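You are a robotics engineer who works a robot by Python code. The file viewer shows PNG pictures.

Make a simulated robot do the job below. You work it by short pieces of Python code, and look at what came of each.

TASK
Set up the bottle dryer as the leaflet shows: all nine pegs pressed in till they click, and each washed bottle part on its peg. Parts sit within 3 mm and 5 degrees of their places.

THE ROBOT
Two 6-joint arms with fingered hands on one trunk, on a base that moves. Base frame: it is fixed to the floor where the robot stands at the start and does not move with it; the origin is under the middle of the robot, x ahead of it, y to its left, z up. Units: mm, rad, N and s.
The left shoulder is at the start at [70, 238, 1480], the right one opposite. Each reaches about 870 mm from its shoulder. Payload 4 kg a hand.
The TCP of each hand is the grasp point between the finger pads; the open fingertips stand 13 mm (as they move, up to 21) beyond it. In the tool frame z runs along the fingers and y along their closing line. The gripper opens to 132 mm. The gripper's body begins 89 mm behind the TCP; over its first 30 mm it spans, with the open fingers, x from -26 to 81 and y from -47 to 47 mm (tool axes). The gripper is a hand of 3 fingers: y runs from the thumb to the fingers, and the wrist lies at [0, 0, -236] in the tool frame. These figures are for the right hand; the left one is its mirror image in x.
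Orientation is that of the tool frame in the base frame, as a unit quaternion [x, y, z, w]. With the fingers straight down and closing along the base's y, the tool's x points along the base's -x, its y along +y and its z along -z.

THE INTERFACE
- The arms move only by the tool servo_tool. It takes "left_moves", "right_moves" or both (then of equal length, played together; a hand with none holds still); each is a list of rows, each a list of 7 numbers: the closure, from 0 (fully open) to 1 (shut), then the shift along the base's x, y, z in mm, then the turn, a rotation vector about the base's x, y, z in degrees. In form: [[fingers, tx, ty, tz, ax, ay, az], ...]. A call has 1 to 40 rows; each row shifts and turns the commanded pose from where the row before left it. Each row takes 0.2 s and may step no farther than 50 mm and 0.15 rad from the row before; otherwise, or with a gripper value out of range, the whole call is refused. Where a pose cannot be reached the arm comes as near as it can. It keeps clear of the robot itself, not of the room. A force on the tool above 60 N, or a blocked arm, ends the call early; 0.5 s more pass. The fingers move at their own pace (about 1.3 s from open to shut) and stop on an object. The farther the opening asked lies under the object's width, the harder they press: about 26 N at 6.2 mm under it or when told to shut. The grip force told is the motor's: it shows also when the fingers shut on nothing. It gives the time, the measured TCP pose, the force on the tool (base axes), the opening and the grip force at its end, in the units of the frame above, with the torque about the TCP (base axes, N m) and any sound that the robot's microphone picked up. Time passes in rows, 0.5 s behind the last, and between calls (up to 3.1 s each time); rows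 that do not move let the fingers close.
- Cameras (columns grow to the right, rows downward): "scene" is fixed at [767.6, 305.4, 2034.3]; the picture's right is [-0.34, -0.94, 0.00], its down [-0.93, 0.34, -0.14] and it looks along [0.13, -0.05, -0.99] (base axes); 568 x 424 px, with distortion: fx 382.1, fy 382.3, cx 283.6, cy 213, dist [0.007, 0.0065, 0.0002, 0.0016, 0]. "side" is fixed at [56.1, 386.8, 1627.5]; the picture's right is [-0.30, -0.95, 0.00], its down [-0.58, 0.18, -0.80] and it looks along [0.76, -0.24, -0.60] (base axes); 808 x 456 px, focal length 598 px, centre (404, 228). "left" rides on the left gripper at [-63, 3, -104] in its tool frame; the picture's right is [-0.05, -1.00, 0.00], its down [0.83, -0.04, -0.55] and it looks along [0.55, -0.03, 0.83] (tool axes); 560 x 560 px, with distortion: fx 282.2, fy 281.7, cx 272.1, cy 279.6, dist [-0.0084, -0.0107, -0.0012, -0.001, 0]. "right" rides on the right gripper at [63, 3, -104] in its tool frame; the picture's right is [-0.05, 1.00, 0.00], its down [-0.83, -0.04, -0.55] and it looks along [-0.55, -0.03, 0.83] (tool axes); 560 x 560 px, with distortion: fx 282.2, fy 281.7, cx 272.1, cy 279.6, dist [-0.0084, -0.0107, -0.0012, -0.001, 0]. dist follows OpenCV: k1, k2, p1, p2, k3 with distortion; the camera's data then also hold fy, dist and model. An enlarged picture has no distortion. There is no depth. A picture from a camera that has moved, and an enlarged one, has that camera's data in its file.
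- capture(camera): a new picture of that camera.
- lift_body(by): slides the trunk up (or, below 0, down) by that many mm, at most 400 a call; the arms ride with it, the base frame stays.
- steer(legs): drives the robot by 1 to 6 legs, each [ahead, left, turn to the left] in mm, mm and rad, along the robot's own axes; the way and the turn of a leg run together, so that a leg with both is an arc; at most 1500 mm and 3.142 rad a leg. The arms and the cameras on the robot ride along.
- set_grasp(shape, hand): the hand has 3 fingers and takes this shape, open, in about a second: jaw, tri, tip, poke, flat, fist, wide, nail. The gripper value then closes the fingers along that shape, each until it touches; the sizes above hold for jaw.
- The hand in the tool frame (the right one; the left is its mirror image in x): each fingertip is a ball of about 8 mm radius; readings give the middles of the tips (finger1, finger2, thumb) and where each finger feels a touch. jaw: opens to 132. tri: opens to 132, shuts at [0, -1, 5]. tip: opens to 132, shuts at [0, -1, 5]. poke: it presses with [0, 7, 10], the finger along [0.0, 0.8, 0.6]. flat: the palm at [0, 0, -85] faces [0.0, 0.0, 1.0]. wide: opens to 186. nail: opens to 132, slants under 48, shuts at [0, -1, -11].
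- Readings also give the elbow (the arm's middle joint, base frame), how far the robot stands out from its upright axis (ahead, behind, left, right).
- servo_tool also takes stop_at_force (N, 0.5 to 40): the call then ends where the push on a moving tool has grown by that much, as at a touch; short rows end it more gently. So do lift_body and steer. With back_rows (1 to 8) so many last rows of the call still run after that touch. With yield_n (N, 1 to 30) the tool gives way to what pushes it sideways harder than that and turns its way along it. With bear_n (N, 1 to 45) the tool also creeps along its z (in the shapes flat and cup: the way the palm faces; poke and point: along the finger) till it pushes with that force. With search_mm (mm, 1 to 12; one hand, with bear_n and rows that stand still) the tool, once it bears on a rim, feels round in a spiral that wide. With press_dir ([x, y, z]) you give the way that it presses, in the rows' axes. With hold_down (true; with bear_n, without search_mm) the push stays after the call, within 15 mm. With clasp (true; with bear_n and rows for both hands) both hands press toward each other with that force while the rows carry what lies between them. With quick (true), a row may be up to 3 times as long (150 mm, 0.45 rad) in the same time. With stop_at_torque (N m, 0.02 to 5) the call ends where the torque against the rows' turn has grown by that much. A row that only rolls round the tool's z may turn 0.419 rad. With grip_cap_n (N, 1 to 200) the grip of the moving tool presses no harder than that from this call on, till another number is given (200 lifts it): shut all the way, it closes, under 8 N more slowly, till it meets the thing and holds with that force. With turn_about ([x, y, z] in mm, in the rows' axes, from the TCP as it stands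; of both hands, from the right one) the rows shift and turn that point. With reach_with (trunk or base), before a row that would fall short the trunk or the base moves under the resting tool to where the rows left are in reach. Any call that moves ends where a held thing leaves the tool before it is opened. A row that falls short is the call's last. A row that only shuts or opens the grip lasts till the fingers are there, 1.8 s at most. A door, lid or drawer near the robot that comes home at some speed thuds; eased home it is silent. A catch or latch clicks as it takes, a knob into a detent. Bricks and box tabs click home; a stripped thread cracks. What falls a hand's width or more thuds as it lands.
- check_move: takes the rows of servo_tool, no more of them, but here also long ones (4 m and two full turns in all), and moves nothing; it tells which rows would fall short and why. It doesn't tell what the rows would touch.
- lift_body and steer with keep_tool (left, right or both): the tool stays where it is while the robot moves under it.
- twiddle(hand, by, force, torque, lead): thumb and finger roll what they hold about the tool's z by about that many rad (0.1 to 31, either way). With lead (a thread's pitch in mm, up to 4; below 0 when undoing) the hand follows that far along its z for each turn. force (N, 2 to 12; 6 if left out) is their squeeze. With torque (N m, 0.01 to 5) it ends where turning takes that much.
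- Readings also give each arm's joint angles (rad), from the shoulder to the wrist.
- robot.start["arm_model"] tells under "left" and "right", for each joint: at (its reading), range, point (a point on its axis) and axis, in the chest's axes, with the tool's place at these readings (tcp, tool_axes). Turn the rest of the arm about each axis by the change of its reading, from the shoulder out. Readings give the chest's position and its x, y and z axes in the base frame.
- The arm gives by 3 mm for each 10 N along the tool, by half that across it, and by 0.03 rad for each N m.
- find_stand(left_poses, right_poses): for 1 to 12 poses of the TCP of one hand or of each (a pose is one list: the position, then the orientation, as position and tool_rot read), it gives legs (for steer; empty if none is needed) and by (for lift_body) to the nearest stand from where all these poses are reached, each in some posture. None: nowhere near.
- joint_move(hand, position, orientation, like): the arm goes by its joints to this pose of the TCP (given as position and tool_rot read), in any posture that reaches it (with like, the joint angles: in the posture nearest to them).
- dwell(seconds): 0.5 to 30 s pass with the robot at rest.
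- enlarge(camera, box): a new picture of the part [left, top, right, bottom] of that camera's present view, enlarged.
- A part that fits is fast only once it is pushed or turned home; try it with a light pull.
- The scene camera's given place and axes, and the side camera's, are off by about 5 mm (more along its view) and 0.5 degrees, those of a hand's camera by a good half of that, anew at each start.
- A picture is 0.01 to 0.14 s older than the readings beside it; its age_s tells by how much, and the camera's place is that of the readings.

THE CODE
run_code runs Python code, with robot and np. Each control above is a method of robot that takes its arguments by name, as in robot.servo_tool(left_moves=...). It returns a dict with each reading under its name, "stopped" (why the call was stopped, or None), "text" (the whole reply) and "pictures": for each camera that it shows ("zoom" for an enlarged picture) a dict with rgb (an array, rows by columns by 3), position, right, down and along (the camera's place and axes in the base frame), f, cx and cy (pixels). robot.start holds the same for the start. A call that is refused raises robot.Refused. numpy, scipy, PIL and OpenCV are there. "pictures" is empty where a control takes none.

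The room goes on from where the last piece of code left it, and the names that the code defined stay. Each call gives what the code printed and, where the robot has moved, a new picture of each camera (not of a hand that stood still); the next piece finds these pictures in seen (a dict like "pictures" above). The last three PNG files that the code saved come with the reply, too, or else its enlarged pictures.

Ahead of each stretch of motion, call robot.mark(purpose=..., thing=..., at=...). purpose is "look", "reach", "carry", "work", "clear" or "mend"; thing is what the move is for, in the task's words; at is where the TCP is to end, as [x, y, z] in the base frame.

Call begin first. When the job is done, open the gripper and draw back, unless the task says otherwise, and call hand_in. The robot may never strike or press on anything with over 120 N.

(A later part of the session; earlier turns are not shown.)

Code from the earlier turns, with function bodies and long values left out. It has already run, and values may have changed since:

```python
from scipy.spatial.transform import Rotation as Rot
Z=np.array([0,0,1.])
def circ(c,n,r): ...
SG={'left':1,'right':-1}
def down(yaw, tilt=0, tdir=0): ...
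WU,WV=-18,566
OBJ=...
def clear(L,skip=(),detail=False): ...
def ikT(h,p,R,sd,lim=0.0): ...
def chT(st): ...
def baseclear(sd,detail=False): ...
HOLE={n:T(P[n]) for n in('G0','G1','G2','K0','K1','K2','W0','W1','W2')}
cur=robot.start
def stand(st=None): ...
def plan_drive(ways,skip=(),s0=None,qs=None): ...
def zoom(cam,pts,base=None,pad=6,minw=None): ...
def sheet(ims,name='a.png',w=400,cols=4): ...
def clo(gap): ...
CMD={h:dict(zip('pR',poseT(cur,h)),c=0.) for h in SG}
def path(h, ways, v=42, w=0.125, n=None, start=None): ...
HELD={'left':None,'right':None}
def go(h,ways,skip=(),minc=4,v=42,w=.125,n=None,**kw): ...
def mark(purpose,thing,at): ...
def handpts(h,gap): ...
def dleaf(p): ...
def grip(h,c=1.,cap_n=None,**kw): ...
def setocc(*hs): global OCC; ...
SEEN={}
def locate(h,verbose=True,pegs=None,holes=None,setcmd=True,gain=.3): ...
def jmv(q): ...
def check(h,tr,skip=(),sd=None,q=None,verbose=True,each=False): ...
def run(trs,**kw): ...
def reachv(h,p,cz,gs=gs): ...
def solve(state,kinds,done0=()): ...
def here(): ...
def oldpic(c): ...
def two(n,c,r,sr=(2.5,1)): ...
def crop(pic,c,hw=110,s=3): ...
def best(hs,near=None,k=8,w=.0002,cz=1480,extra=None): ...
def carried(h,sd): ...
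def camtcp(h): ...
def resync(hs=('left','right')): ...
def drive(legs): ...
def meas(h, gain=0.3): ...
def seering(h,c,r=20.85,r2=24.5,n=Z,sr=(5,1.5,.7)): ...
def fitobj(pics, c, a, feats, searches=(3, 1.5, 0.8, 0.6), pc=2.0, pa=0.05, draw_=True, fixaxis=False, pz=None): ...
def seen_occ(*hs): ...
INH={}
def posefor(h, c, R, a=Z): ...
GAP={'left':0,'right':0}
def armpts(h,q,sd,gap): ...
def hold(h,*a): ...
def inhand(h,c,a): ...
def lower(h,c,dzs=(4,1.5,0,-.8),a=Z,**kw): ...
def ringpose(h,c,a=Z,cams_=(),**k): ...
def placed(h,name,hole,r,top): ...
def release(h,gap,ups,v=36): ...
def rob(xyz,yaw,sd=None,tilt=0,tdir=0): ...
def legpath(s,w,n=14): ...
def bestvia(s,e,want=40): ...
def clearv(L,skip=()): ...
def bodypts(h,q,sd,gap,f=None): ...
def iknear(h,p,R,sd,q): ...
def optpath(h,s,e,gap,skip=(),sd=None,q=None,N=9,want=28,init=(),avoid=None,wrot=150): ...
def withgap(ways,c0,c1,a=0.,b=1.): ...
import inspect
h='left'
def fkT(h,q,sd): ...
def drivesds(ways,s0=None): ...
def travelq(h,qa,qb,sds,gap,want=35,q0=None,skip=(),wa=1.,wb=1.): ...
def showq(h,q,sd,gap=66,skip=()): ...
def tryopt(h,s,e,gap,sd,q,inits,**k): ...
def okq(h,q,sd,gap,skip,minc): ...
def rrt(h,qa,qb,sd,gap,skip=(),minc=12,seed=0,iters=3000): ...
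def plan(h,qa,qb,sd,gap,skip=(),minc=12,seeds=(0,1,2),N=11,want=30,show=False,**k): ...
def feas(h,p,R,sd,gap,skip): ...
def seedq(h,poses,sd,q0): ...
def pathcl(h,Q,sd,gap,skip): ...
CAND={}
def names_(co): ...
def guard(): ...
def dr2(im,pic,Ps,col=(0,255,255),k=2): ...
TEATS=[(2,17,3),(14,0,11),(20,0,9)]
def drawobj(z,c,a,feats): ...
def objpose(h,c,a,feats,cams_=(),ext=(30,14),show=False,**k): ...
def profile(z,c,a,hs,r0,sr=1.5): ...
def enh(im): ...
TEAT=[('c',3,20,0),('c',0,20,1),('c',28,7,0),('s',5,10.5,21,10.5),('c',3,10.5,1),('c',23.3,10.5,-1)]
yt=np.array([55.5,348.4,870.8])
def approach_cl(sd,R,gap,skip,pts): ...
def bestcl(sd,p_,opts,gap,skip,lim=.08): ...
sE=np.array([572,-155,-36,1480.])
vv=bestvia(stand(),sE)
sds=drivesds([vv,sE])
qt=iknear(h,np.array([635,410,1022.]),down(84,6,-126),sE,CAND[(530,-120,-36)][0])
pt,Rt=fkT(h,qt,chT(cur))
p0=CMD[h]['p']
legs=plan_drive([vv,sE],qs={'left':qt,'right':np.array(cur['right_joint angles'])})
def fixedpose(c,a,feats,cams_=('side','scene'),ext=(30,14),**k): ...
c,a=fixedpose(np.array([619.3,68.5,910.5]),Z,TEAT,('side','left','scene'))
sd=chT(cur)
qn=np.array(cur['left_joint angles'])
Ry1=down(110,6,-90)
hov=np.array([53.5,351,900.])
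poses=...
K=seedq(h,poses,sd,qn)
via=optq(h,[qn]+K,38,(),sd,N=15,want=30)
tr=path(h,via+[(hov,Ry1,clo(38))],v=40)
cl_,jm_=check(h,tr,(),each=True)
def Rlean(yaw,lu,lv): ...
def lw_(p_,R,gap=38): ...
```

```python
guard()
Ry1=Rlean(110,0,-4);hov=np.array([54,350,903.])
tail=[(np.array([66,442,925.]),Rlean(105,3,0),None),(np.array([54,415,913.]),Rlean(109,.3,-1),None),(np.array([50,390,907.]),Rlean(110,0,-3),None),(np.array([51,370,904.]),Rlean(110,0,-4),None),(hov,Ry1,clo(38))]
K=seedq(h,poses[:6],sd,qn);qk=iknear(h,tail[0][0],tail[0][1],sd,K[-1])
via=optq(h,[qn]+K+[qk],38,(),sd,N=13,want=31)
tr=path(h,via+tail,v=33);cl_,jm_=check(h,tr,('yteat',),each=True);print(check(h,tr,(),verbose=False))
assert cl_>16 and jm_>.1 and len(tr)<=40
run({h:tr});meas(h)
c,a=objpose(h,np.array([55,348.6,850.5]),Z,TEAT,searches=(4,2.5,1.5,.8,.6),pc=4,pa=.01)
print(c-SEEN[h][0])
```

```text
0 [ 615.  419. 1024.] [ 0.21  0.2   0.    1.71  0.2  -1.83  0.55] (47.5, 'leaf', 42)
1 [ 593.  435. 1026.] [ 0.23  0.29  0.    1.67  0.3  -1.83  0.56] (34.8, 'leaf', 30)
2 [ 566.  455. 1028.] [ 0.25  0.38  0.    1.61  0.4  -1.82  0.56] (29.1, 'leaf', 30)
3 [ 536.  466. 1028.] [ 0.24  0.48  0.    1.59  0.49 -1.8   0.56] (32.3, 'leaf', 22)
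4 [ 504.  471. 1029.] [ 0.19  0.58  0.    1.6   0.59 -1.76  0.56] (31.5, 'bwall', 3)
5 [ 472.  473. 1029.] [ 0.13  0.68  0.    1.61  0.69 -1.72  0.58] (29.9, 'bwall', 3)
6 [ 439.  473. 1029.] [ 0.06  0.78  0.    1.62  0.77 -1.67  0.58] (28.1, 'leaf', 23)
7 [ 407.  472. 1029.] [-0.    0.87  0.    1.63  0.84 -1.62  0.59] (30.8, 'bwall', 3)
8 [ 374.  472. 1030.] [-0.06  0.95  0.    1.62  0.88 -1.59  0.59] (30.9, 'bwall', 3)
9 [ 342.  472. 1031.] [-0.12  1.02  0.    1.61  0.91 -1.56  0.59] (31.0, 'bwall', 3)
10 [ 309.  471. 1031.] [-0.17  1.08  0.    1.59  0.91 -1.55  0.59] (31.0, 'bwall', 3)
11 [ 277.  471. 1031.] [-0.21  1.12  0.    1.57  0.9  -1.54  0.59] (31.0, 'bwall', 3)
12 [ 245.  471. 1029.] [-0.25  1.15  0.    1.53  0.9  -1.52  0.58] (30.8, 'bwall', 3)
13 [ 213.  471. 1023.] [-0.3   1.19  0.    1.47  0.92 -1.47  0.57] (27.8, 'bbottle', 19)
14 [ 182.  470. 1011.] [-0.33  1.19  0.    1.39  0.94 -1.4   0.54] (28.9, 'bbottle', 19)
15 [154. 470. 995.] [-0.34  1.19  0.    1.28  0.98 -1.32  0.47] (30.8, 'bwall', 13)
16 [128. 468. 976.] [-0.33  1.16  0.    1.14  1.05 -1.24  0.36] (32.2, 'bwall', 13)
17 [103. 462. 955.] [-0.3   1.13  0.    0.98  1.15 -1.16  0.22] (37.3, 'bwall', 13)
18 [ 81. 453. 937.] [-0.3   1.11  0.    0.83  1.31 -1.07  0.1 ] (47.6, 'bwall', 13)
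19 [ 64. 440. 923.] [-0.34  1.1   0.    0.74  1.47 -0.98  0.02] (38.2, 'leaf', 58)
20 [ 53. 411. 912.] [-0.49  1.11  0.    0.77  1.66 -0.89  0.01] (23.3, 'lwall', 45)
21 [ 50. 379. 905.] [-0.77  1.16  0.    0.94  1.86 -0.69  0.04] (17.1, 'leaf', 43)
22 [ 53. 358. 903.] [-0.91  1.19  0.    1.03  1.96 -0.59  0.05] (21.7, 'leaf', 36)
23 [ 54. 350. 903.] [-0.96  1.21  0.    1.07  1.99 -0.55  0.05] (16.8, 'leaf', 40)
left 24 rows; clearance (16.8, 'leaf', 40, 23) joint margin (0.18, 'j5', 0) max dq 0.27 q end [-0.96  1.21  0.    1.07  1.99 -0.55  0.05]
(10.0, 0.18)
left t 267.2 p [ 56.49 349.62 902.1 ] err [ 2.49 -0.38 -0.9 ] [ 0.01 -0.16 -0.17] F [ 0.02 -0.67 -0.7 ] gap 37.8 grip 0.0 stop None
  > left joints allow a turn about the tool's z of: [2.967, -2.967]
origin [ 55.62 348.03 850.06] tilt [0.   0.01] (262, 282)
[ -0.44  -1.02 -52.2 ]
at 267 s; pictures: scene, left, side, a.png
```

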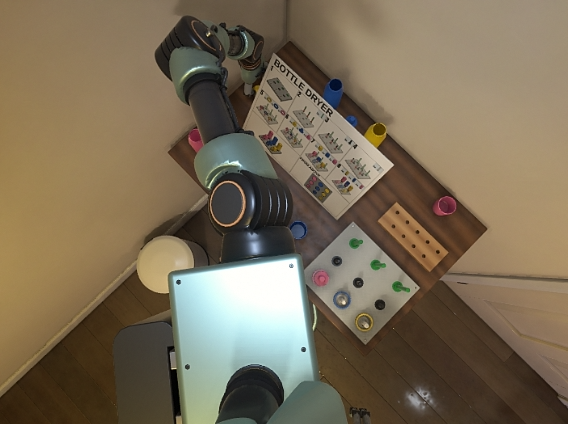

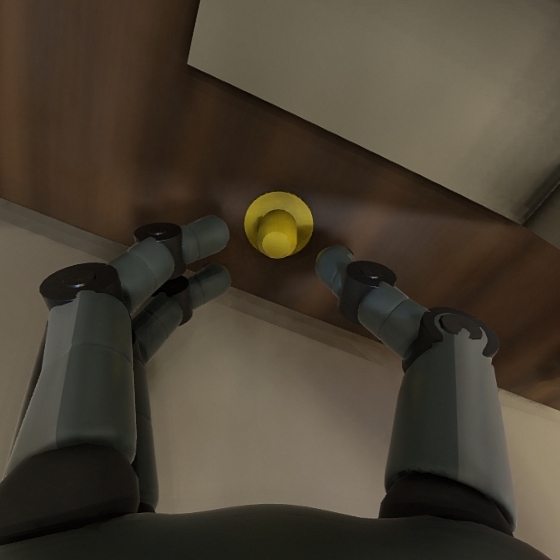

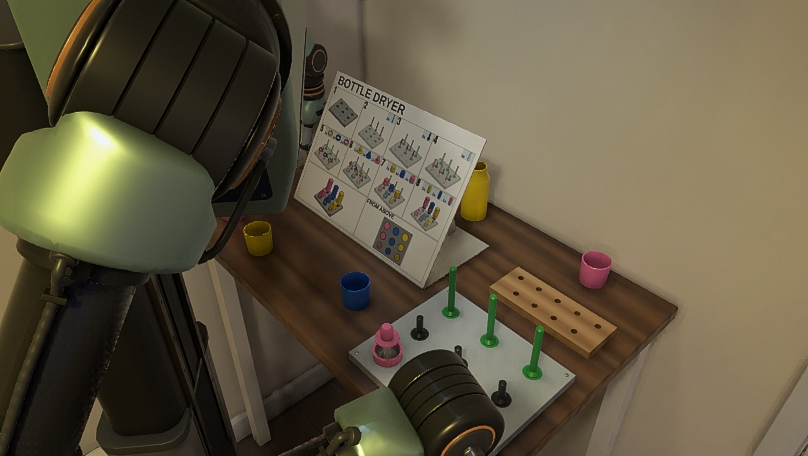

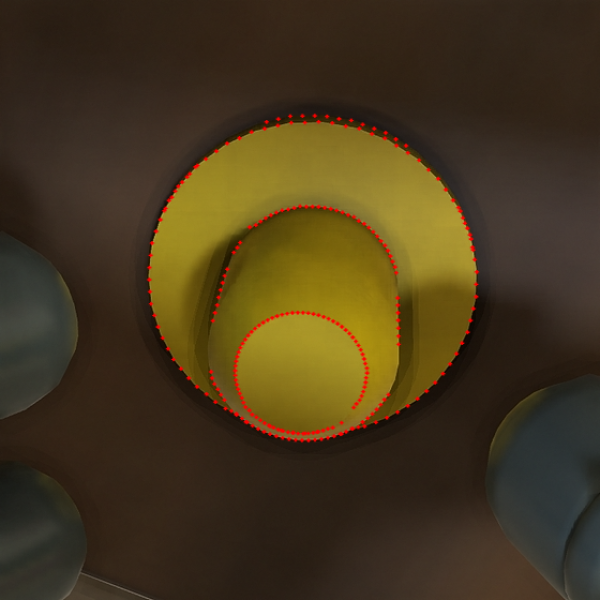

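```python
guard()
def teatgrab(h,name,c,R_,gap=35):
    ball=c+[0,0,15.3]
    tgt=ball-4.6*R_[:,2]-1.3*R_[:,1]-.3*R_[:,0]+.7*(CMD[h]['p']-SEEN[h][0]);print(tgt)
    go(h,[(tgt,R_,clo(gap))],skip=(name,),v=14)
    meas(h)
    c,a=objpose(h,c,Z,TEAT,pa=.01)
    d_=(c+[0,0,15.3]-SEEN[h][0])@SEEN[h][1];print('ball-p',d_)
    if np.abs(d_-[0,1.3,4.6]).max()<2.5:
        grip(h,1.,8);meas(h);c,a=objpose(h,c,Z,TEAT);hold(h,name,c,a,TEATS);print(INH[h])
    return c,a
c,a=teatgrab(h,'yteat',c,Rlean(110,-.3,-5))
```

```text
[ 55.36 347.04 870.19]
left 4 rows; clearance (18.6, 'leaf', 43, 3) joint margin (0.23, 'j0', 0) max dq 0.08 q end [-0.75  1.06  0.    0.94  1.79 -0.62  0.02]
left t 268.3 p [ 58.34 346.23 871.7 ] err [ 2.98 -0.81  1.51] [-0.08 -0.03  0.24] F [1.42 0.22 0.2 ] gap 35.9 grip 0.1 stop None
  > left joints allow a turn about the tool's z of: [2.967, -2.967]
origin [ 53.24 347.06 850.4 ] tilt [-0.03  0.04] (238, 262)
ball-p [1.01 1.47 5.78]
left t 270.0 p [ 57.98 346.17 872.  ] err [ 2.28 -0.52  1.41] [-0.06  0.1   0.05] F [-0.31  0.03 -1.7 ] gap 13.6 grip 7.7 stop None
  > left_touch: [[-7.5, 9.2, 3.9], [6.1, 9.8, 5.4], [1.1, -8.3, 4.5]]
  > left joints allow a turn about the tool's z of: [2.967, -2.967]
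  tips [[-11.8, 14.2, 5.5], [12.3, 13.9, 5.2], [-0.4, -15.1, 3.8]]
origin [ 52.74 347.16 851.  ] tilt [-0.   -0.28] (161, 203)
(array([ 1.61,  0.39, 20.8 ]), array([-0.03,  0.07, -1.  ]))
at 270 s; pictures: scene, left, side, a.png
```

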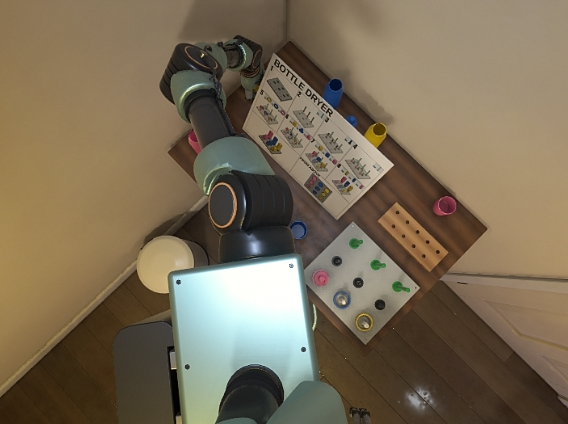

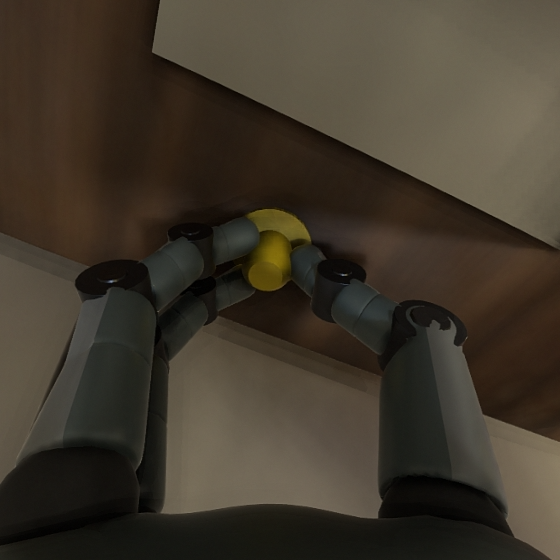

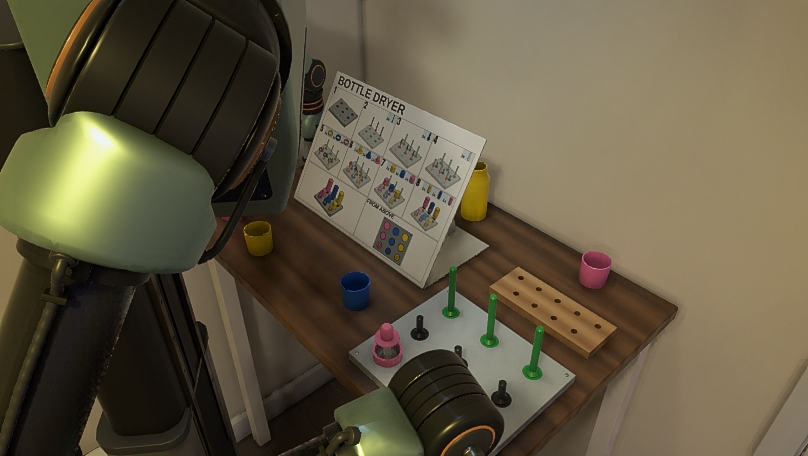

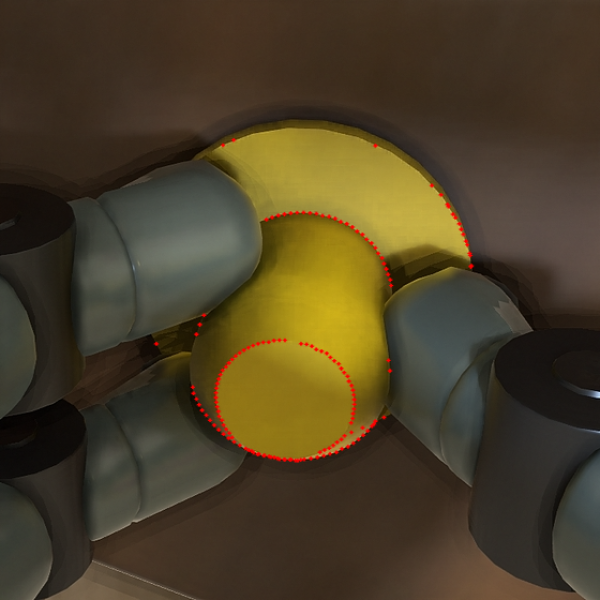

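```python
guard()
Hsave=HELD[h];HELD[h]=None
bt=np.array([340.2,492.1,870.8]);OBJ['bteat']=(340.2,492.1,10.5,879)
# hand-only clearance for the descent
def handcl(h,p_,R,gap,skip):
    L=handpts(h,gap);L=np.vstack([L,[0,0,-236,45]]);L[:,:3]=L[:,:3]@R.T+p_;return clear(L,skip,1)[0]
rr=[]
for yaw in range(-180,180,10):
    for lu in(-10,-5,0,5,10):
        for lv in(0,-4,-8,-12):
            R=Rlean(yaw,lu,lv);rr.append((handcl(h,bt,R,34,('bteat',)),yaw,lu,lv))
rr.sort(reverse=True)
seenyaw=set()
for r_ in rr:
    if r_[1] not in seenyaw and r_[0][0]>8: seenyaw.add(r_[1]);print(r_)
HELD[h]=Hsave
```

```text
((16.9, 'ybottle', 41), 50, -5, -12)
((16.6, 'leaf', 43), -50, 0, -12)
((14.2, 'ybottle', 13), 40, -5, -8)
((13.7, 'bwall', 41), 130, -5, -4)
((13.0, 'ybottle', 42), -60, 5, -12)
((11.1, 'bbottle', 31), -40, -5, -12)
((11.0, 'bwall', 40), -140, 5, -4)
((10.5, 'bwall', 40), -130, 5, 0)
((9.8, 'ybottle', 40), 120, -5, 0)
((9.0, 'ybottle', 13), 30, -5, -4)
((8.7, 'bbottle', 3), 140, 0, -8)
at 270 s; pictures: none, as the robot has not moved
```

```python
guard()
def setbottle(n,u,v):
    OBJ[n]=(u,v,29,948.);OBJ[n+'_s']=(u,v,25.5,957.);OBJ[n+'_n']=(u,v,21.5,976.5)
def SK(*ns): return tuple(k for k in OBJ if any(k.startswith(n) for n in ns))
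for n_ in('pbottle','bbottle','ybottle'): setbottle(n_,*[float(x_) for x_ in OBJ[n_][:2]])
HELD[h]=None
rr=[]
for yaw in range(-180,180,10):
    for lu in(-10,-5,0,5,10):
        for lv in(0,-3,-6,-9,-12):
            R=Rlean(yaw,lu,lv);rr.append((min(handcl(h,bt-R[:,2]*d_,R,34,('bteat',)) for d_ in(0,40)),yaw,lu,lv))
rr.sort(reverse=True);seenyaw=set()
for r_ in rr:
    if r_[1] not in seenyaw and r_[0][0]>12: seenyaw.add(r_[1]);print(r_)
def bestcl2(sd,p_,Rs,gap,skip,lim=.08):
    bb=(-99,None,None)
    for i,R in enumerate(Rs):
        for q in ikT(h,np.array(p_,float),R,sd,lim):
            if q[1]>1.36 or q[5]>-.2: continue
            c_=clear(bodypts(h,q,sd,gap),skip)
            if c_>bb[0]: bb=(c_,i,q)
    return bb
RS=[]
for hd in(-75,-70,-65,-60,-55,-50,-45,-40):
  for u in range(540,720,20):
    for v in range(-360,-90,20):
        sd_=np.array([u,v,hd,1480.]);bc=baseclear(sd_)
        if bc<22: continue
        m1=[max([jmv(q).min() for q in ikT(h,np.r_[HOLE[n_][:2],z_],down(10),sd_,-.2)]+[-1]) for n_ in('W1','W2') for z_ in(928,965)]
        if min(m1[:2])<.03 and min(m1[2:])<.03: continue
        cs=[bestcl2(sd_,p_,[Rlean(50,lu,lv) for lu,lv in o_],34,('bteat',))[0] for p_,o_ in((bt,[(0,-6),(-3,-9)]),((340,482,930),[(0,-6),(0,0),(5,0)]),((345,475,1005),[(0,0),(8,0),(16,0),(24,0)]))]
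        RS.append((round(min(cs)),u,v,hd,round(bc),np.round(cs),np.round(m1,2)))
RS.sort(key=lambda r:-r[0])
for r_ in RS[:20]: print(r_)
HELD[h]=Hsave
```

```text
((20.7, 'ybottle_n', 41), 50, -5, -9)
((20.2, 'ybottle_n', 42), -60, 5, -9)
((17.4, 'bbottle_s', 40), -50, -5, -9)
((16.2, 'ybottle', 13), 40, -5, -3)
((15.8, 'bbottle_n', 41), -130, 5, -3)
((15.0, 'bbottle', 13), -140, 5, -6)
((13.9, 'ybottle_n', 40), 120, -5, -3)
((13.4, 'leaf', 43), 60, -5, -12)
((12.8, 'ybottle_n', 40), 130, 0, -6)
((12.8, 'ybottle_n', 40), 110, -10, -9)
((12.7, 'ybottle_n', 31), -120, 10, -9)
((12.5, 'leaf', 43), -70, 5, -12)
((12.4, 'bbottle', 3), 140, 5, -9)
(-99, 580, -260, -75, 24, array([-99.,  22., -99.]), array([0.34, 0.22, 0.26, 0.26]))
(-99, 580, -240, -75, 29, array([-99.,  22., -99.]), array([0.29, 0.2 , 0.16, 0.17]))
(-99, 580, -220, -75, 35, array([ 10., -99., -99.]), array([0.17, 0.18, 0.07, 0.05]))
(-99, 600, -340, -75, 23, array([-99, -99, -99]), array([0.41, 0.3 , 0.49, 0.42]))
(-99, 600, -320, -75, 28, array([-99., -99.,  32.]), array([0.39, 0.27, 0.46, 0.38]))
(-99, 600, -300, -75, 33, array([-99., -99.,  28.]), array([0.36, 0.24, 0.43, 0.34]))
(-99, 600, -280, -75, 38, array([-99, -99, -99]), array([0.34, 0.21, 0.38, 0.31]))
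(-99, 600, -260, -75, 40, array([-99.,  22., -99.]), array([0.32, 0.19, 0.28, 0.29]))
(-99, 600, -240, -75, 33, array([-99.,  22., -99.]), array([0.3 , 0.18, 0.18, 0.19]))
(-99, 600, -220, -75, 28, array([ 10., -99., -99.]), array([0.2 , 0.16, 0.08, 0.07]))
(-99, 600, -200, -75, 23, array([ 13., -99., -99.]), array([ 0.08,  0.06, -0.02, -0.05]))
(-99, 620, -360, -75, 37, array([-99, -99, -99]), array([0.31, 0.15, 0.55, 0.44]))
(-99, 620, -340, -75, 42, array([-99, -99, -99]), array([0.32, 0.21, 0.52, 0.41]))
(-99, 620, -320, -75, 47, array([-99., -99.,  32.]), array([0.33, 0.25, 0.49, 0.37]))
(-99, 620, -300, -75, 53, array([-99., -99.,  28.]), array([0.33, 0.22, 0.46, 0.35]))
(-99, 620, -280, -75, 38, array([-99, -99, -99]), array([0.32, 0.19, 0.41, 0.32]))
(-99, 620, -260, -75, 24, array([-99.,  22., -99.]), array([0.3 , 0.17, 0.31, 0.3 ]))
(-99, 640, -360, -75, 56, array([-99, -99, -99]), array([ 0.22, -1.  ,  0.52,  0.41]))
(-99, 640, -340, -75, 62, array([-99, -99, -99]), array([0.23, 0.07, 0.48, 0.37]))
(-99, 640, -320, -75, 65, array([-99, -99, -99]), array([0.25, 0.14, 0.45, 0.34]))
at 270 s; pictures: none, as the robot has not moved
```

```python
guard()
HELD[h]=None
RS=[]
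DS=[(bt,[Rlean(50,-3,-7),Rlean(45,-3,-4)]),((340,484,920),[Rlean(50,lu,lv) for lu,lv in((-3,-6),(0,0),(3,0))]),((342,478,965),[Rlean(50,lu,0) for lu in(-8,0,6,12)]),((350,472,1008),[Rlean(60,lu,0) for lu in(-16,-8,0,8,16,24)])]
for hd in(-70,-65,-60,-55,-50,-45,-40,-35):
  for u in range(520,760,20):
    for v in range(-300,-90,20):
        sd_=np.array([u,v,hd,1480.]);bc=baseclear(sd_)
        if bc<22: continue
        cs=[]
        for p_,Rs in DS:
            cs.append(bestcl2(sd_,p_,Rs,34,('bteat',))[0])
            if cs[-1]<5: break
        else: RS.append((round(min(cs)),u,v,hd,round(bc),np.round(cs)))
PS=[]
for hd in(-75,-70,-65,-60,-55,-50,-45,-40,-35):
  for u in range(540,780,10):
    for v in range(-420,-150,10):
        sd_=np.array([u,v,hd,1480.])
        if baseclear(sd_)<24: continue
        m1=[min(max([jmv(q).min() for q in ikT(h,np.r_[HOLE[n_][:2],z_],down(10),sd_,-.2)]+[-1]) for z_ in(928,970)) for n_ in('W1','W2')]
        PS.append((u,v,hd,*m1))
PS=np.array(PS);out=[]
for r_ in RS:
    if r_[0]<14: continue
    d_=np.hypot(PS[:,0]-r_[1],PS[:,1]-r_[2])+4*np.abs(PS[:,2]-r_[3])
    i1=np.argmin(np.where(PS[:,3]>.1,d_,1e9));i2=np.argmin(np.where(PS[:,4]>.1,d_+np.hypot(PS[:,0]-567,PS[:,1]+155)+4*np.abs(PS[:,2]+36),1e9))
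    out.append((round(d_[i1]+d_[i2]),r_,PS[i1].round(2),PS[i2].round(2)))
out.sort(key=lambda o:o[0])
for o_ in out[:12]: print(o_)
HELD[h]=Hsave
```

```text
(325, (15, 560, -160, -50, 41, array([15., 22., 21., 33.])), array([ 610.  , -260.  ,  -60.  ,    0.11,   -0.08]), array([ 580.  , -230.  ,  -75.  ,    0.18,    0.11]))
(341, (14, 540, -160, -50, 26, array([14., 22., 21., 33.])), array([ 580.  , -230.  ,  -70.  ,    0.12,   -0.03]), array([ 580.  , -230.  ,  -75.  ,    0.18,    0.11]))
(377, (17, 540, -140, -50, 39, array([17., 22., 21., 33.])), array([ 580.  , -230.  ,  -70.  ,    0.12,   -0.03]), array([ 580.  , -230.  ,  -75.  ,    0.18,    0.11]))
(396, (17, 520, -140, -50, 24, array([17., 22., 21., 33.])), array([ 580.  , -230.  ,  -70.  ,    0.12,   -0.03]), array([ 580.  , -230.  ,  -75.  ,    0.18,    0.11]))
(424, (15, 580, -120, -45, 27, array([15., 22., 21., 33.])), array([ 690. , -280. ,  -45. ,    0.1,   -0.2]), array([ 580.  , -230.  ,  -75.  ,    0.18,    0.11]))
(431, (17, 520, -120, -50, 37, array([17., 22., 21., 33.])), array([ 580.  , -230.  ,  -70.  ,    0.12,   -0.03]), array([ 580.  , -230.  ,  -75.  ,    0.18,    0.11]))
(438, (14, 560, -120, -45, 41, array([14., 22., 21., 33.])), array([ 670.  , -270.  ,  -50.  ,    0.11,   -0.17]), array([ 580.  , -230.  ,  -75.  ,    0.18,    0.11]))
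(474, (17, 560, -100, -45, 27, array([17., 22., 21., 33.])), array([ 690. , -280. ,  -45. ,    0.1,   -0.2]), array([ 580.  , -230.  ,  -75.  ,    0.18,    0.11]))
(490, (16, 540, -100, -45, 41, array([16., 22., 24., 33.])), array([ 670.  , -270.  ,  -50.  ,    0.11,   -0.17]), array([ 580.  , -230.  ,  -75.  ,    0.18,    0.11]))
at 270 s; pictures: none, as the robot has not moved
```

```python
guard()
sF=np.array([595,-245,-75,1480.]);vv=bestvia(stand(),sF);print(vv);sds=drivesds([vv,sF])
sd=chT(cur);qn=np.array(cur['left_joint angles']);p0=CMD[h]['p']
head=[(np.array([54.5,351,886.]),Rlean(110,0,-4.5),None),(np.array([51,370,898.]),Rlean(110,0,-4),None),(np.array([50,390,905.]),Rlean(110,0,-3),None),(np.array([54,415,913.]),Rlean(109,.3,-1),None),(np.array([66,442,927.]),Rlean(105,3,0),None)]
qk=iknear(h,head[-1][0],head[-1][1],sd,np.array([-.34,1.1,0,.74,1.47,-.98,0]))
qt=iknear(h,np.array([615,395,1030.]),down(70,6,-126),sd,CAND[(530,-120,-36)][0]);showq(h,qt,sd,14)
print('drive clear',min(clearv(bodypts(h,qt,s_,14)).min() for s_ in sds),fkT(h,qt,sF)[0])
K=seedq(h,poses[:6][::-1][1:],sd,qk)
via=optq(h,[qk]+K+[qt],14,(),sd,N=13,want=31);pt,Rt=fkT(h,qt,sd)
tr=path(h,head+via+[(pt,Rt,None)],v=36);cl_,jm_=check(h,tr[1:],(),each=True)
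legs=plan_drive([vv,sF],qs={'left':qt,'right':np.array(cur['right_joint angles'])});print(legs)
```

```text
[ 567.75 -155.95  -74.59]
[ 0.15  0.18  0.    1.81  0.18 -1.85  0.32] tcp [ 615.  395. 1030.] z [ 0.06  0.08 -0.99] [(44.9, 'leaf', 42), (114.1, 'bwall', 3)] 0.15
drive clear 48.66105629893049 [ 979.2   153.91 1030.34]
0 [ 50. 380. 902.] [-0.73  1.14  0.    0.92  1.83 -0.71  0.04] (11.5, 'table', 45)
1 [ 54. 414. 913.] [-0.47  1.1   0.    0.75  1.64 -0.91  0.01] (21.7, 'table', 45)
2 [ 67. 443. 928.] [-0.35  1.11  0.    0.77  1.45 -0.99  0.05] (36.6, 'table', 44)
3 [ 95. 451. 951.] [-0.38  1.16  0.    0.94  1.34 -1.08  0.21] (48.2, 'leaf', 31)
4 [122. 458. 973.] [-0.39  1.21  0.    1.08  1.25 -1.18  0.34] (43.3, 'bwall', 13)
5 [151. 463. 994.] [-0.37  1.23  0.    1.21  1.18 -1.27  0.43] (32.7, 'leaf', 23)
6 [ 182.  465. 1013.] [-0.36  1.25  0.    1.33  1.13 -1.35  0.51] (31.6, 'bwall', 55)
7 [ 215.  467. 1027.] [-0.31  1.24  0.    1.42  1.09 -1.43  0.56] (25.2, 'bbottle_n', 74)
8 [ 250.  469. 1035.] [-0.23  1.19  0.    1.49  1.03 -1.51  0.59] (30.8, 'bwall', 55)
9 [ 286.  471. 1039.] [-0.16  1.12  0.    1.53  0.97 -1.57  0.6 ] (32.1, 'bwall', 3)
10 [ 322.  472. 1040.] [-0.09  1.04  0.    1.57  0.91 -1.63  0.6 ] (31.5, 'bwall', 3)
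11 [ 358.  473. 1039.] [-0.02  0.94  0.    1.59  0.85 -1.68  0.6 ] (31.1, 'bwall', 3)
12 [ 395.  474. 1038.] [ 0.05  0.85  0.    1.6   0.78 -1.73  0.6 ] (30.9, 'bwall', 3)
13 [ 431.  474. 1036.] [ 0.12  0.75  0.    1.59  0.7  -1.77  0.58] (30.9, 'bwall', 3)
14 [ 467.  473. 1034.] [ 0.18  0.64  0.    1.58  0.61 -1.81  0.56] (31.3, 'bwall', 3)
15 [ 503.  471. 1033.] [ 0.24  0.54  0.    1.57  0.52 -1.84  0.54] (34.0, 'bwall', 3)
16 [ 538.  463. 1031.] [ 0.27  0.44  0.    1.56  0.43 -1.86  0.51] (31.0, 'leaf', 22)
17 [ 570.  447. 1031.] [ 0.27  0.35  0.    1.61  0.35 -1.87  0.47] (29.2, 'leaf', 30)
18 [ 596.  422. 1030.] [ 0.22  0.26  0.    1.71  0.26 -1.87  0.4 ] (33.3, 'leaf', 30)
19 [ 610.  403. 1030.] [ 0.17  0.2   0.    1.78  0.2  -1.86  0.35] (42.3, 'leaf', 30)
20 [ 615.  395. 1030.] [ 0.15  0.18  0.    1.81  0.18 -1.85  0.32] (44.9, 'leaf', 42)
left 21 rows; clearance (11.5, 'table', 45, 0) joint margin (0.13, 'j5', 17) max dq 0.26 q end [ 0.15  0.18  0.    1.81  0.18 -1.85  0.32]
base (34, 'pedal') [ 567. -155.  -36. 1480.] arms [((48.7, 'leaf', 42), 'left'), ((209.1, 'W2', 17), 'right')]
[[-0.20195060038136714, -1.378964841443386, -0.6660901090710244], [2.9414231644574076, -93.07686461600656, -0.007148345809171731]]
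at 270 s; pictures: none, as the robot has not moved
```

```python
guard()
src=inspect.getsource(path).replace("for p,R,c in ways: Ps.append","vs=[w_[3] if len(w_)>3 else v for w_ in ways]\n    for p,R,c in [w_[:3] for w_ in ways]: Ps.append").replace("Ps[i+1]-Ps[i])/v,","Ps[i+1]-Ps[i])/vs[i],")
exec(src);guard()
sp=[12,17,20,25,32]
tr=path(h,[w_+(s_,) for w_,s_ in zip(head,sp)]+via+[(pt,Rt,None)],v=42);cl_,jm_=check(h,tr,(),verbose=False)
print([(s_['p'].round(),round(min((dleaf(L[:,:3])-L[:,3]).min(),(L[:,0]-WU-L[:,3]).min()))) for s_,L in zip(tr[:8],check.Ls)],len(tr),jm_)
top=np.array([798.9,67.3,932.3])
mark('carry','yellow teat',top+[0,0,0])
run({h:tr});assert 10<cur['left_finger_gap']<17
drive(legs)
setocc(h);locate(h,gain=.3)
ct,at=INH[h];c,a=objpose(h,SEEN[h][0]+SEEN[h][1]@ct,SEEN[h][1]@at,TEAT);inhand(h,c,a);print(INH[h])
```

```text
[(array([ 56., 347., 877.]), 20), (array([ 54., 351., 886.]), 20), (array([ 52., 365., 896.]), 17), (array([ 50., 383., 903.]), 16), (array([ 52., 405., 910.]), 21), (array([ 60., 433., 921.]), 36), (array([ 84., 449., 942.]), 43), (array([117., 457., 969.]), 47)] 22 0.14
left t 275.5 p [ 614.37  395.13 1030.2 ] err [-0.64  0.1   0.19] [-0.17 -0.15  0.31] F [ 0.01 -0.22 -0.6 ] gap 12.7 grip 8.2 stop None
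  > left_touch: [[-8.2, 8.6, 4.5], [8.3, 10.0, 4.5], [1.6, -8.5, 4.0]]
  > left joints allow a turn about the tool's z of: [3.316, -2.618]
  > left_touch: [[-8.6, 9.3, 4.7], [7.7, 9.6, 6.1], [1.1, -7.7, 4.2]]
stand [ 600.41 -244.35  -74.36 1479.7 ] stopped None
locate ['K0', 'K1', 'K2'] read [ 974.7   155.4  1030.41] seen [ 976.15  154.12 1029.83] cmd [ 975.28  155.43 1030.9 ] rms 0.6
origin [ 978.14  155.73 1009.7 ] tilt [-1.15 -0.48] (171, 202)
(array([ 0.95,  0.57, 20.26]), array([-0.03,  0.08, -1.  ]))
at 279 s; pictures: scene, right, left, side, a.png
```

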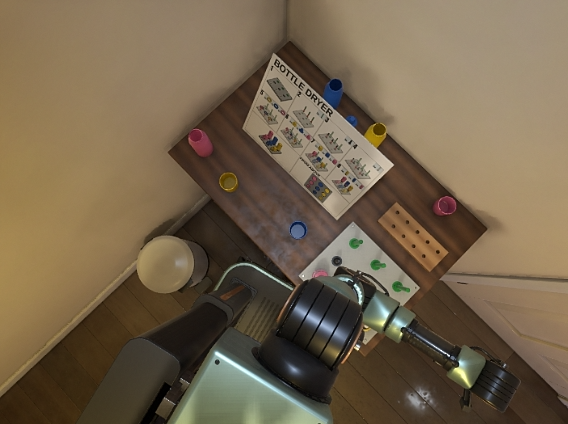

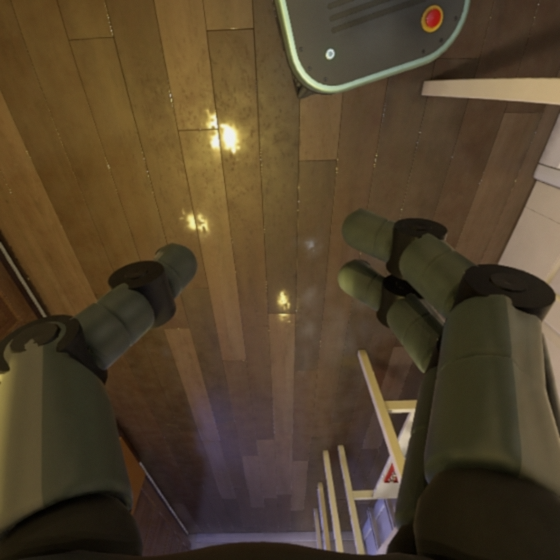

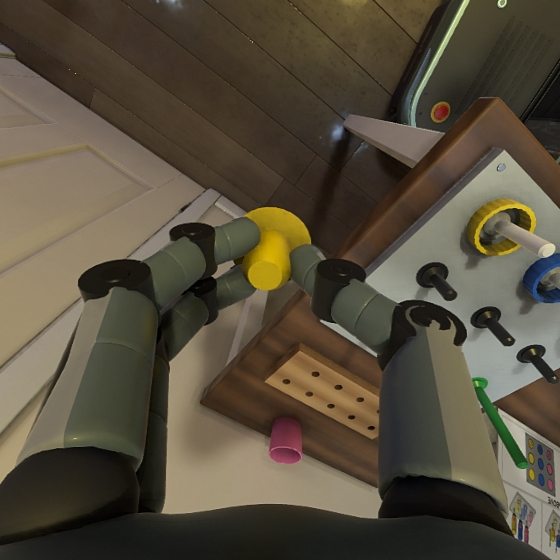

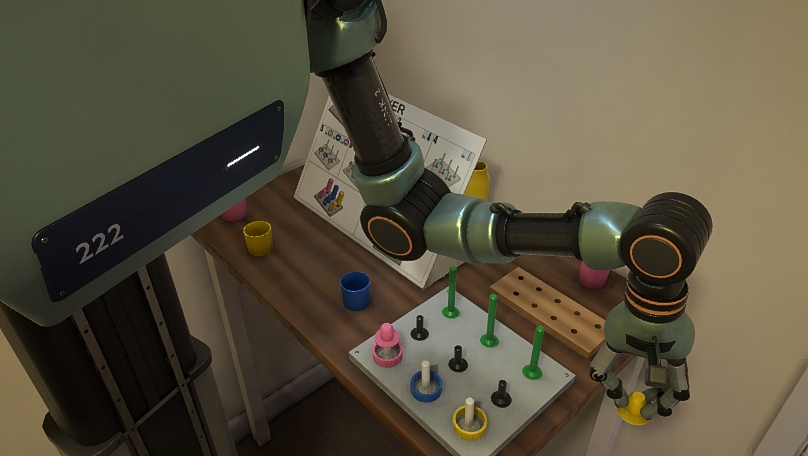

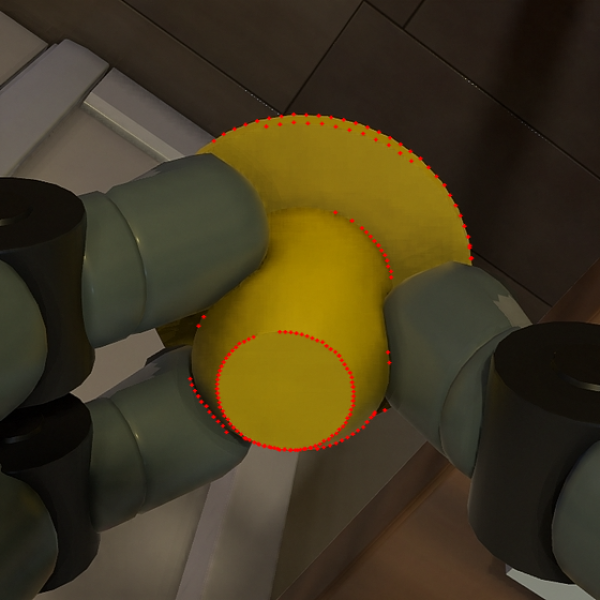

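```python
guard()
def pegaxis(n,cams_,L=63.3):
    H0=np.r_[HOLE[n][:2],869.];a0=np.array([0,-.03,1.])
    seen_occ(*[x_ for x_ in cams_ if x_ in SG])
    zs=[z for z in(zoom(x_,[H0+[0,0,18],H0+[0,0,L+6],H0+[9,9,L],H0+[-9,-9,L]],pad=12) for x_ in cams_) if z is not None]
    c,a=fitobj(zs,H0+a0*L,a0,[('s',-(L-22),6,-4,6),('c',0,4.5,0)],pc=2,pa=.04,pz=.3);setocc()
    sheet([z['ov'] for z in zs],'p.png',w=500);print(n,'top',c,'off',(c-H0)[:2],'lean',np.degrees(a[:2]),'foot',(c-a*L-H0)[:2],fitobj.q);return c,a
t1,_=pegaxis('W1',('side',))
t2,a2=pegaxis('W2',('side','left'))
```

```text
W1 top [708.73  67.05 932.3 ] off [-0.34 -2.37] lean [-0.08 -1.85] foot [-0.26 -0.33] (62, 75)
W2 top [797.47  66.4  932.35] off [-1.52 -3.13] lean [-1.19 -3.08] foot [-0.21  0.27] (130, 166)
at 279 s; pictures: p.png
```

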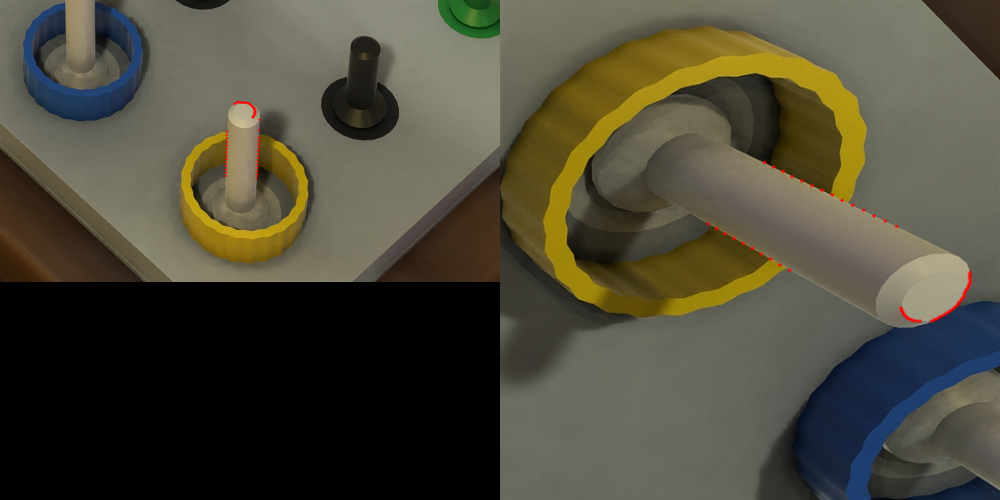

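```python
guard()
def pegaxis(n,cams_,L=63.3):
    H0=np.r_[HOLE[n][:2],869.];a0=np.array([0,-.035,1.])
    seen_occ(*[x_ for x_ in cams_ if x_ in SG])
    zs=[z for z in(zoom(x_,[H0+[0,0,18],H0+[0,0,L+6],H0+[9,9,L],H0+[-9,-9,L]],pad=12) for x_ in cams_) if z is not None]
    c,a=fitobj(zs,H0+a0*L,a0,[('s',-(L-22),6,-4,6),('c',0,4.5,0),('c',-1.5,6,-1)],searches=(2,1.2,.7,.5),pc=2,pa=.04,pz=.3);setocc()
    sheet([z['ov'] for z in zs],'p.png',w=500);print(n,'top',c,'off',(c-H0)[:2],'lean',np.degrees(a[:2]),'foot',(c-a*L-H0)[:2],fitobj.q);return c,a
t1,_=pegaxis('W1',('side',));t2s,_=pegaxis('W2',('side',));t2,a2=pegaxis('W2',('side','left'))
top=np.r_[(t2s[:2]+t2[:2])/2,932.3];OBJ['W2']=(*top[:2],6,top[2]);print(top)
p1,R1=posefor(h,top+[0,.5,8],down(22));p0=CMD[h]['p']
ways=[(np.array([890,112,1005.]),None,None),(p1+[14,6,20],R1,None),(p1,R1,None)]
ways[0]=(ways[0][0],Rot.from_matrix([CMD[h]['R'],R1]).mean().as_matrix(),None)
tr=path(h,ways,v=40);cl_,jm_=check(h,tr,(),each=True);assert cl_>3 and jm_>.05
run({h:tr})
setocc(h);locate(h,gain=.4)
ct,at=INH[h];c,a=objpose(h,SEEN[h][0]+SEEN[h][1]@ct,SEEN[h][1]@at,TEAT,('side',))
inhand(h,c,a);print(INH[h],'teat-top',c-top)
```

```text
W1 top [708.7   66.87 932.3 ] off [-0.37 -2.55] lean [-0.16 -2.18] foot [-0.19 -0.14] (106, 107)
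W2 top [797.99  66.57 932.3 ] off [-1.   -2.97] lean [-0.49 -2.55] foot [-0.45 -0.15] (94, 109)
W2 top [797.35  66.8  932.34] off [-1.64 -2.73] lean [-1.38 -2.43] foot [-0.11 -0.05] (214, 230)
[797.67  66.69 932.3 ]
0 [ 958.  146. 1025.] [ 0.08  0.18  0.    1.88  0.2  -1.85  0.33] (148.7, 'table', 51)
1 [ 927.  131. 1016.] [-0.03  0.18  0.    1.97  0.19 -1.84  0.31] (130.2, 'table', 51)
2 [ 892.  113. 1006.] [-0.15  0.17  0.    2.07  0.18 -1.81  0.29] (96.9, 'W2', 82)
3 [854.  94. 996.] [-0.29  0.15  0.    2.16  0.16 -1.78  0.25] (58.3, 'W2', 82)
4 [818.  76. 985.] [-0.42  0.13  0.    2.22  0.13 -1.72  0.2 ] (31.3, 'W2', 82)
5 [801.  68. 970.] [-0.49  0.11  0.    2.22  0.11 -1.65  0.18] (16.7, 'W2', 82)
6 [796.  66. 960.] [-0.51  0.1   0.    2.2   0.1  -1.61  0.18] (10.4, 'W2', 85)
left 7 rows; clearance (10.4, 'W2', 85, 6) joint margin (0.15, 'j5', 0) max dq 0.14 q end [-0.51  0.1   0.    2.2   0.1  -1.61  0.18]
left t 281.4 p [795.14  67.59 960.9 ] err [-0.73  1.56  0.43] [-0.06 -0.03  0.31] F [ 0.1  -0.27  0.2 ] gap 12.6 grip 7.8 stop None
  > left_touch: [[-8.3, 9.5, 4.9], [8.1, 10.4, 5.1], [1.1, -8.2, 3.9]]
  > left joints allow a turn about the tool's z of: [3.142, -2.793]
locate ['G0', 'G1', 'G2'] read [795.26  66.98 959.65] seen [795.63  67.95 959.61] cmd [795.87  66.03 960.47] rms 0.31
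origin [797.49  69.05 940.01] tilt [-0.09 -0.58] (362, 417)
(array([ 0.86,  0.64, 19.69]), array([-0.04,  0.07, -1.  ])) teat-top [-0.18  2.36  7.71]
at 281 s; pictures: scene, left, side, p.png, a.png
```

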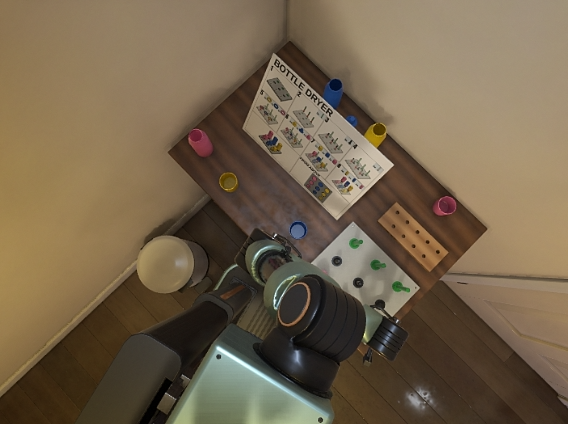

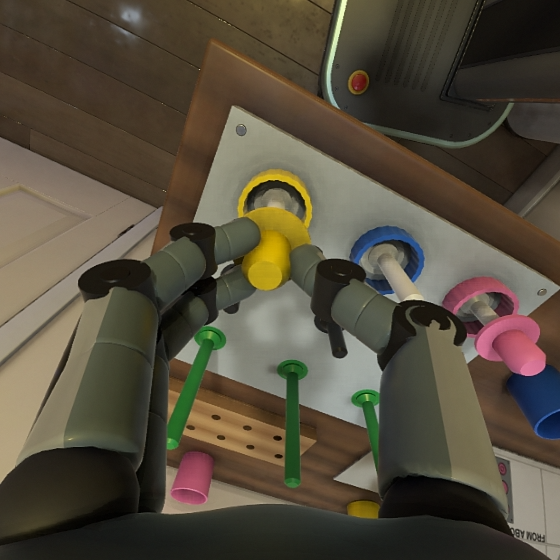

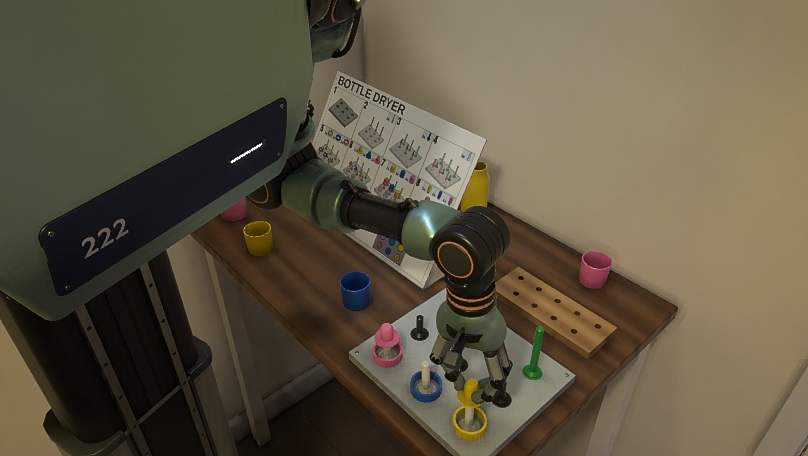

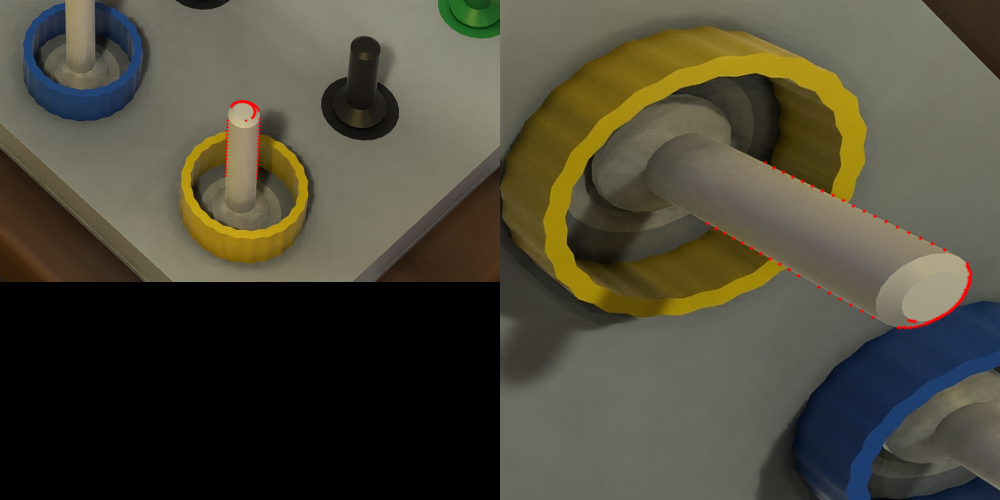

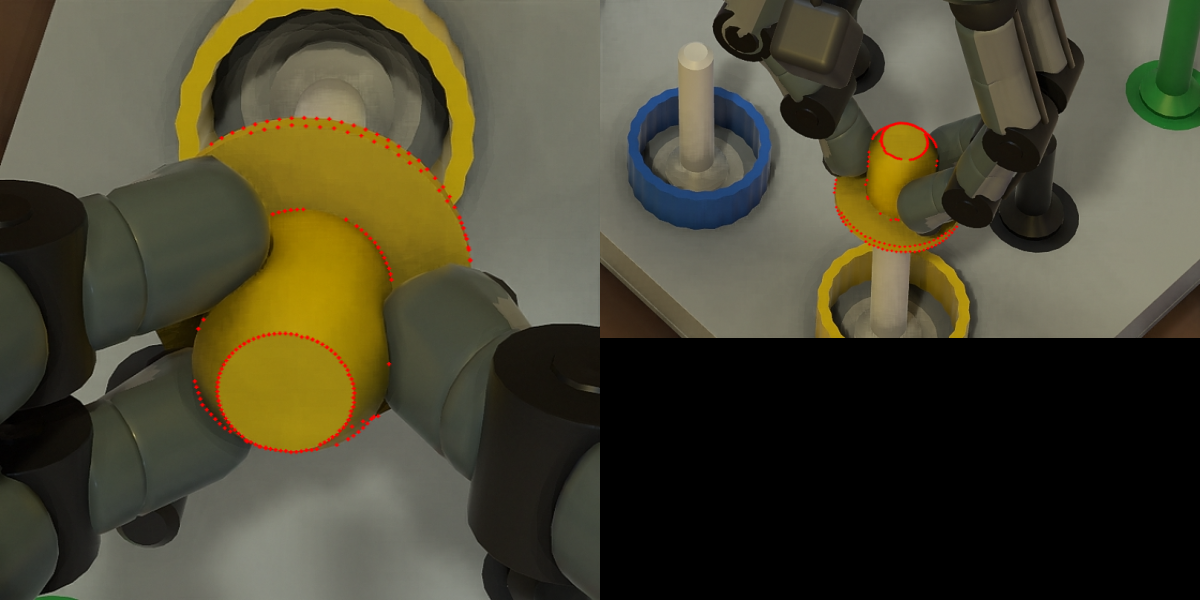

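```python
guard()
def seatteat(h,n,top,bias=.45):
    H0=HOLE[n];fin=np.r_[top[:2]+bias*(H0[:2]-top[:2]),911.];ent=top[:2]+.15*(H0[:2]-top[:2]);tr=[]
    for z_,f_ in((937,0),(933,0),(928,0),(923,.3),(918,.7),(914.5,1),(912,1),(910.5,1),(909.2,1),(908,1),(906.5,1)):
        p_,R_=posefor(h,np.r_[ent+f_*(fin[:2]-ent),z_],CMD[h]['R']);tr.append(dict(p=p_,R=R_,c=CMD[h]['c']))
    run({h:tr},stop_at_force=3)
    setocc(h);locate(h,gain=.0)
    ct,at=INH[h];c,a=objpose(h,SEEN[h][0]+SEEN[h][1]@ct,SEEN[h][1]@at,TEAT,('side',))
    print('teat-hole',c-H0,'in hand',(c-SEEN[h][0])@SEEN[h][1]);return c,a
c,a=seatteat(h,'W2',top)
```

```text
left t 284.2 p [798.97  66.82 932.2 ] err [ 2.54 -0.26  6.08] [-0.28 -0.03  0.29] F [-0.49 -1.54  1.9 ] gap 12.8 grip 8.0 stop stopped in row 11 (left hand): the force on the tool changed by as much as was asked; the commanded pose now lies on the row's line, as far along as the tool got
  > left_touch: [[-7.8, 8.7, 4.5], [7.7, 9.9, 5.3], [0.7, -9.0, 4.1]]
  > left joints allow a turn about the tool's z of: [3.142, -2.793]
  > stopped in row 11 (left hand): the force on the tool changed by as much as was asked; the commanded pose now lies on the row's line, as far along as the tool got
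locate ['G0', 'G1', 'G2', 'K1'] read [797.62  66.94 930.52] seen [798.25  68.18 930.49] cmd [798.97  66.82 932.2 ] rms 0.44
origin [799.95  69.33 910.89] tilt [ 0.2  -0.48] (362, 418)
teat-hole [ 0.95 -0.21 41.91] in hand [ 1.2   0.6  19.65]
at 284 s; pictures: scene, left, side, a.png
```

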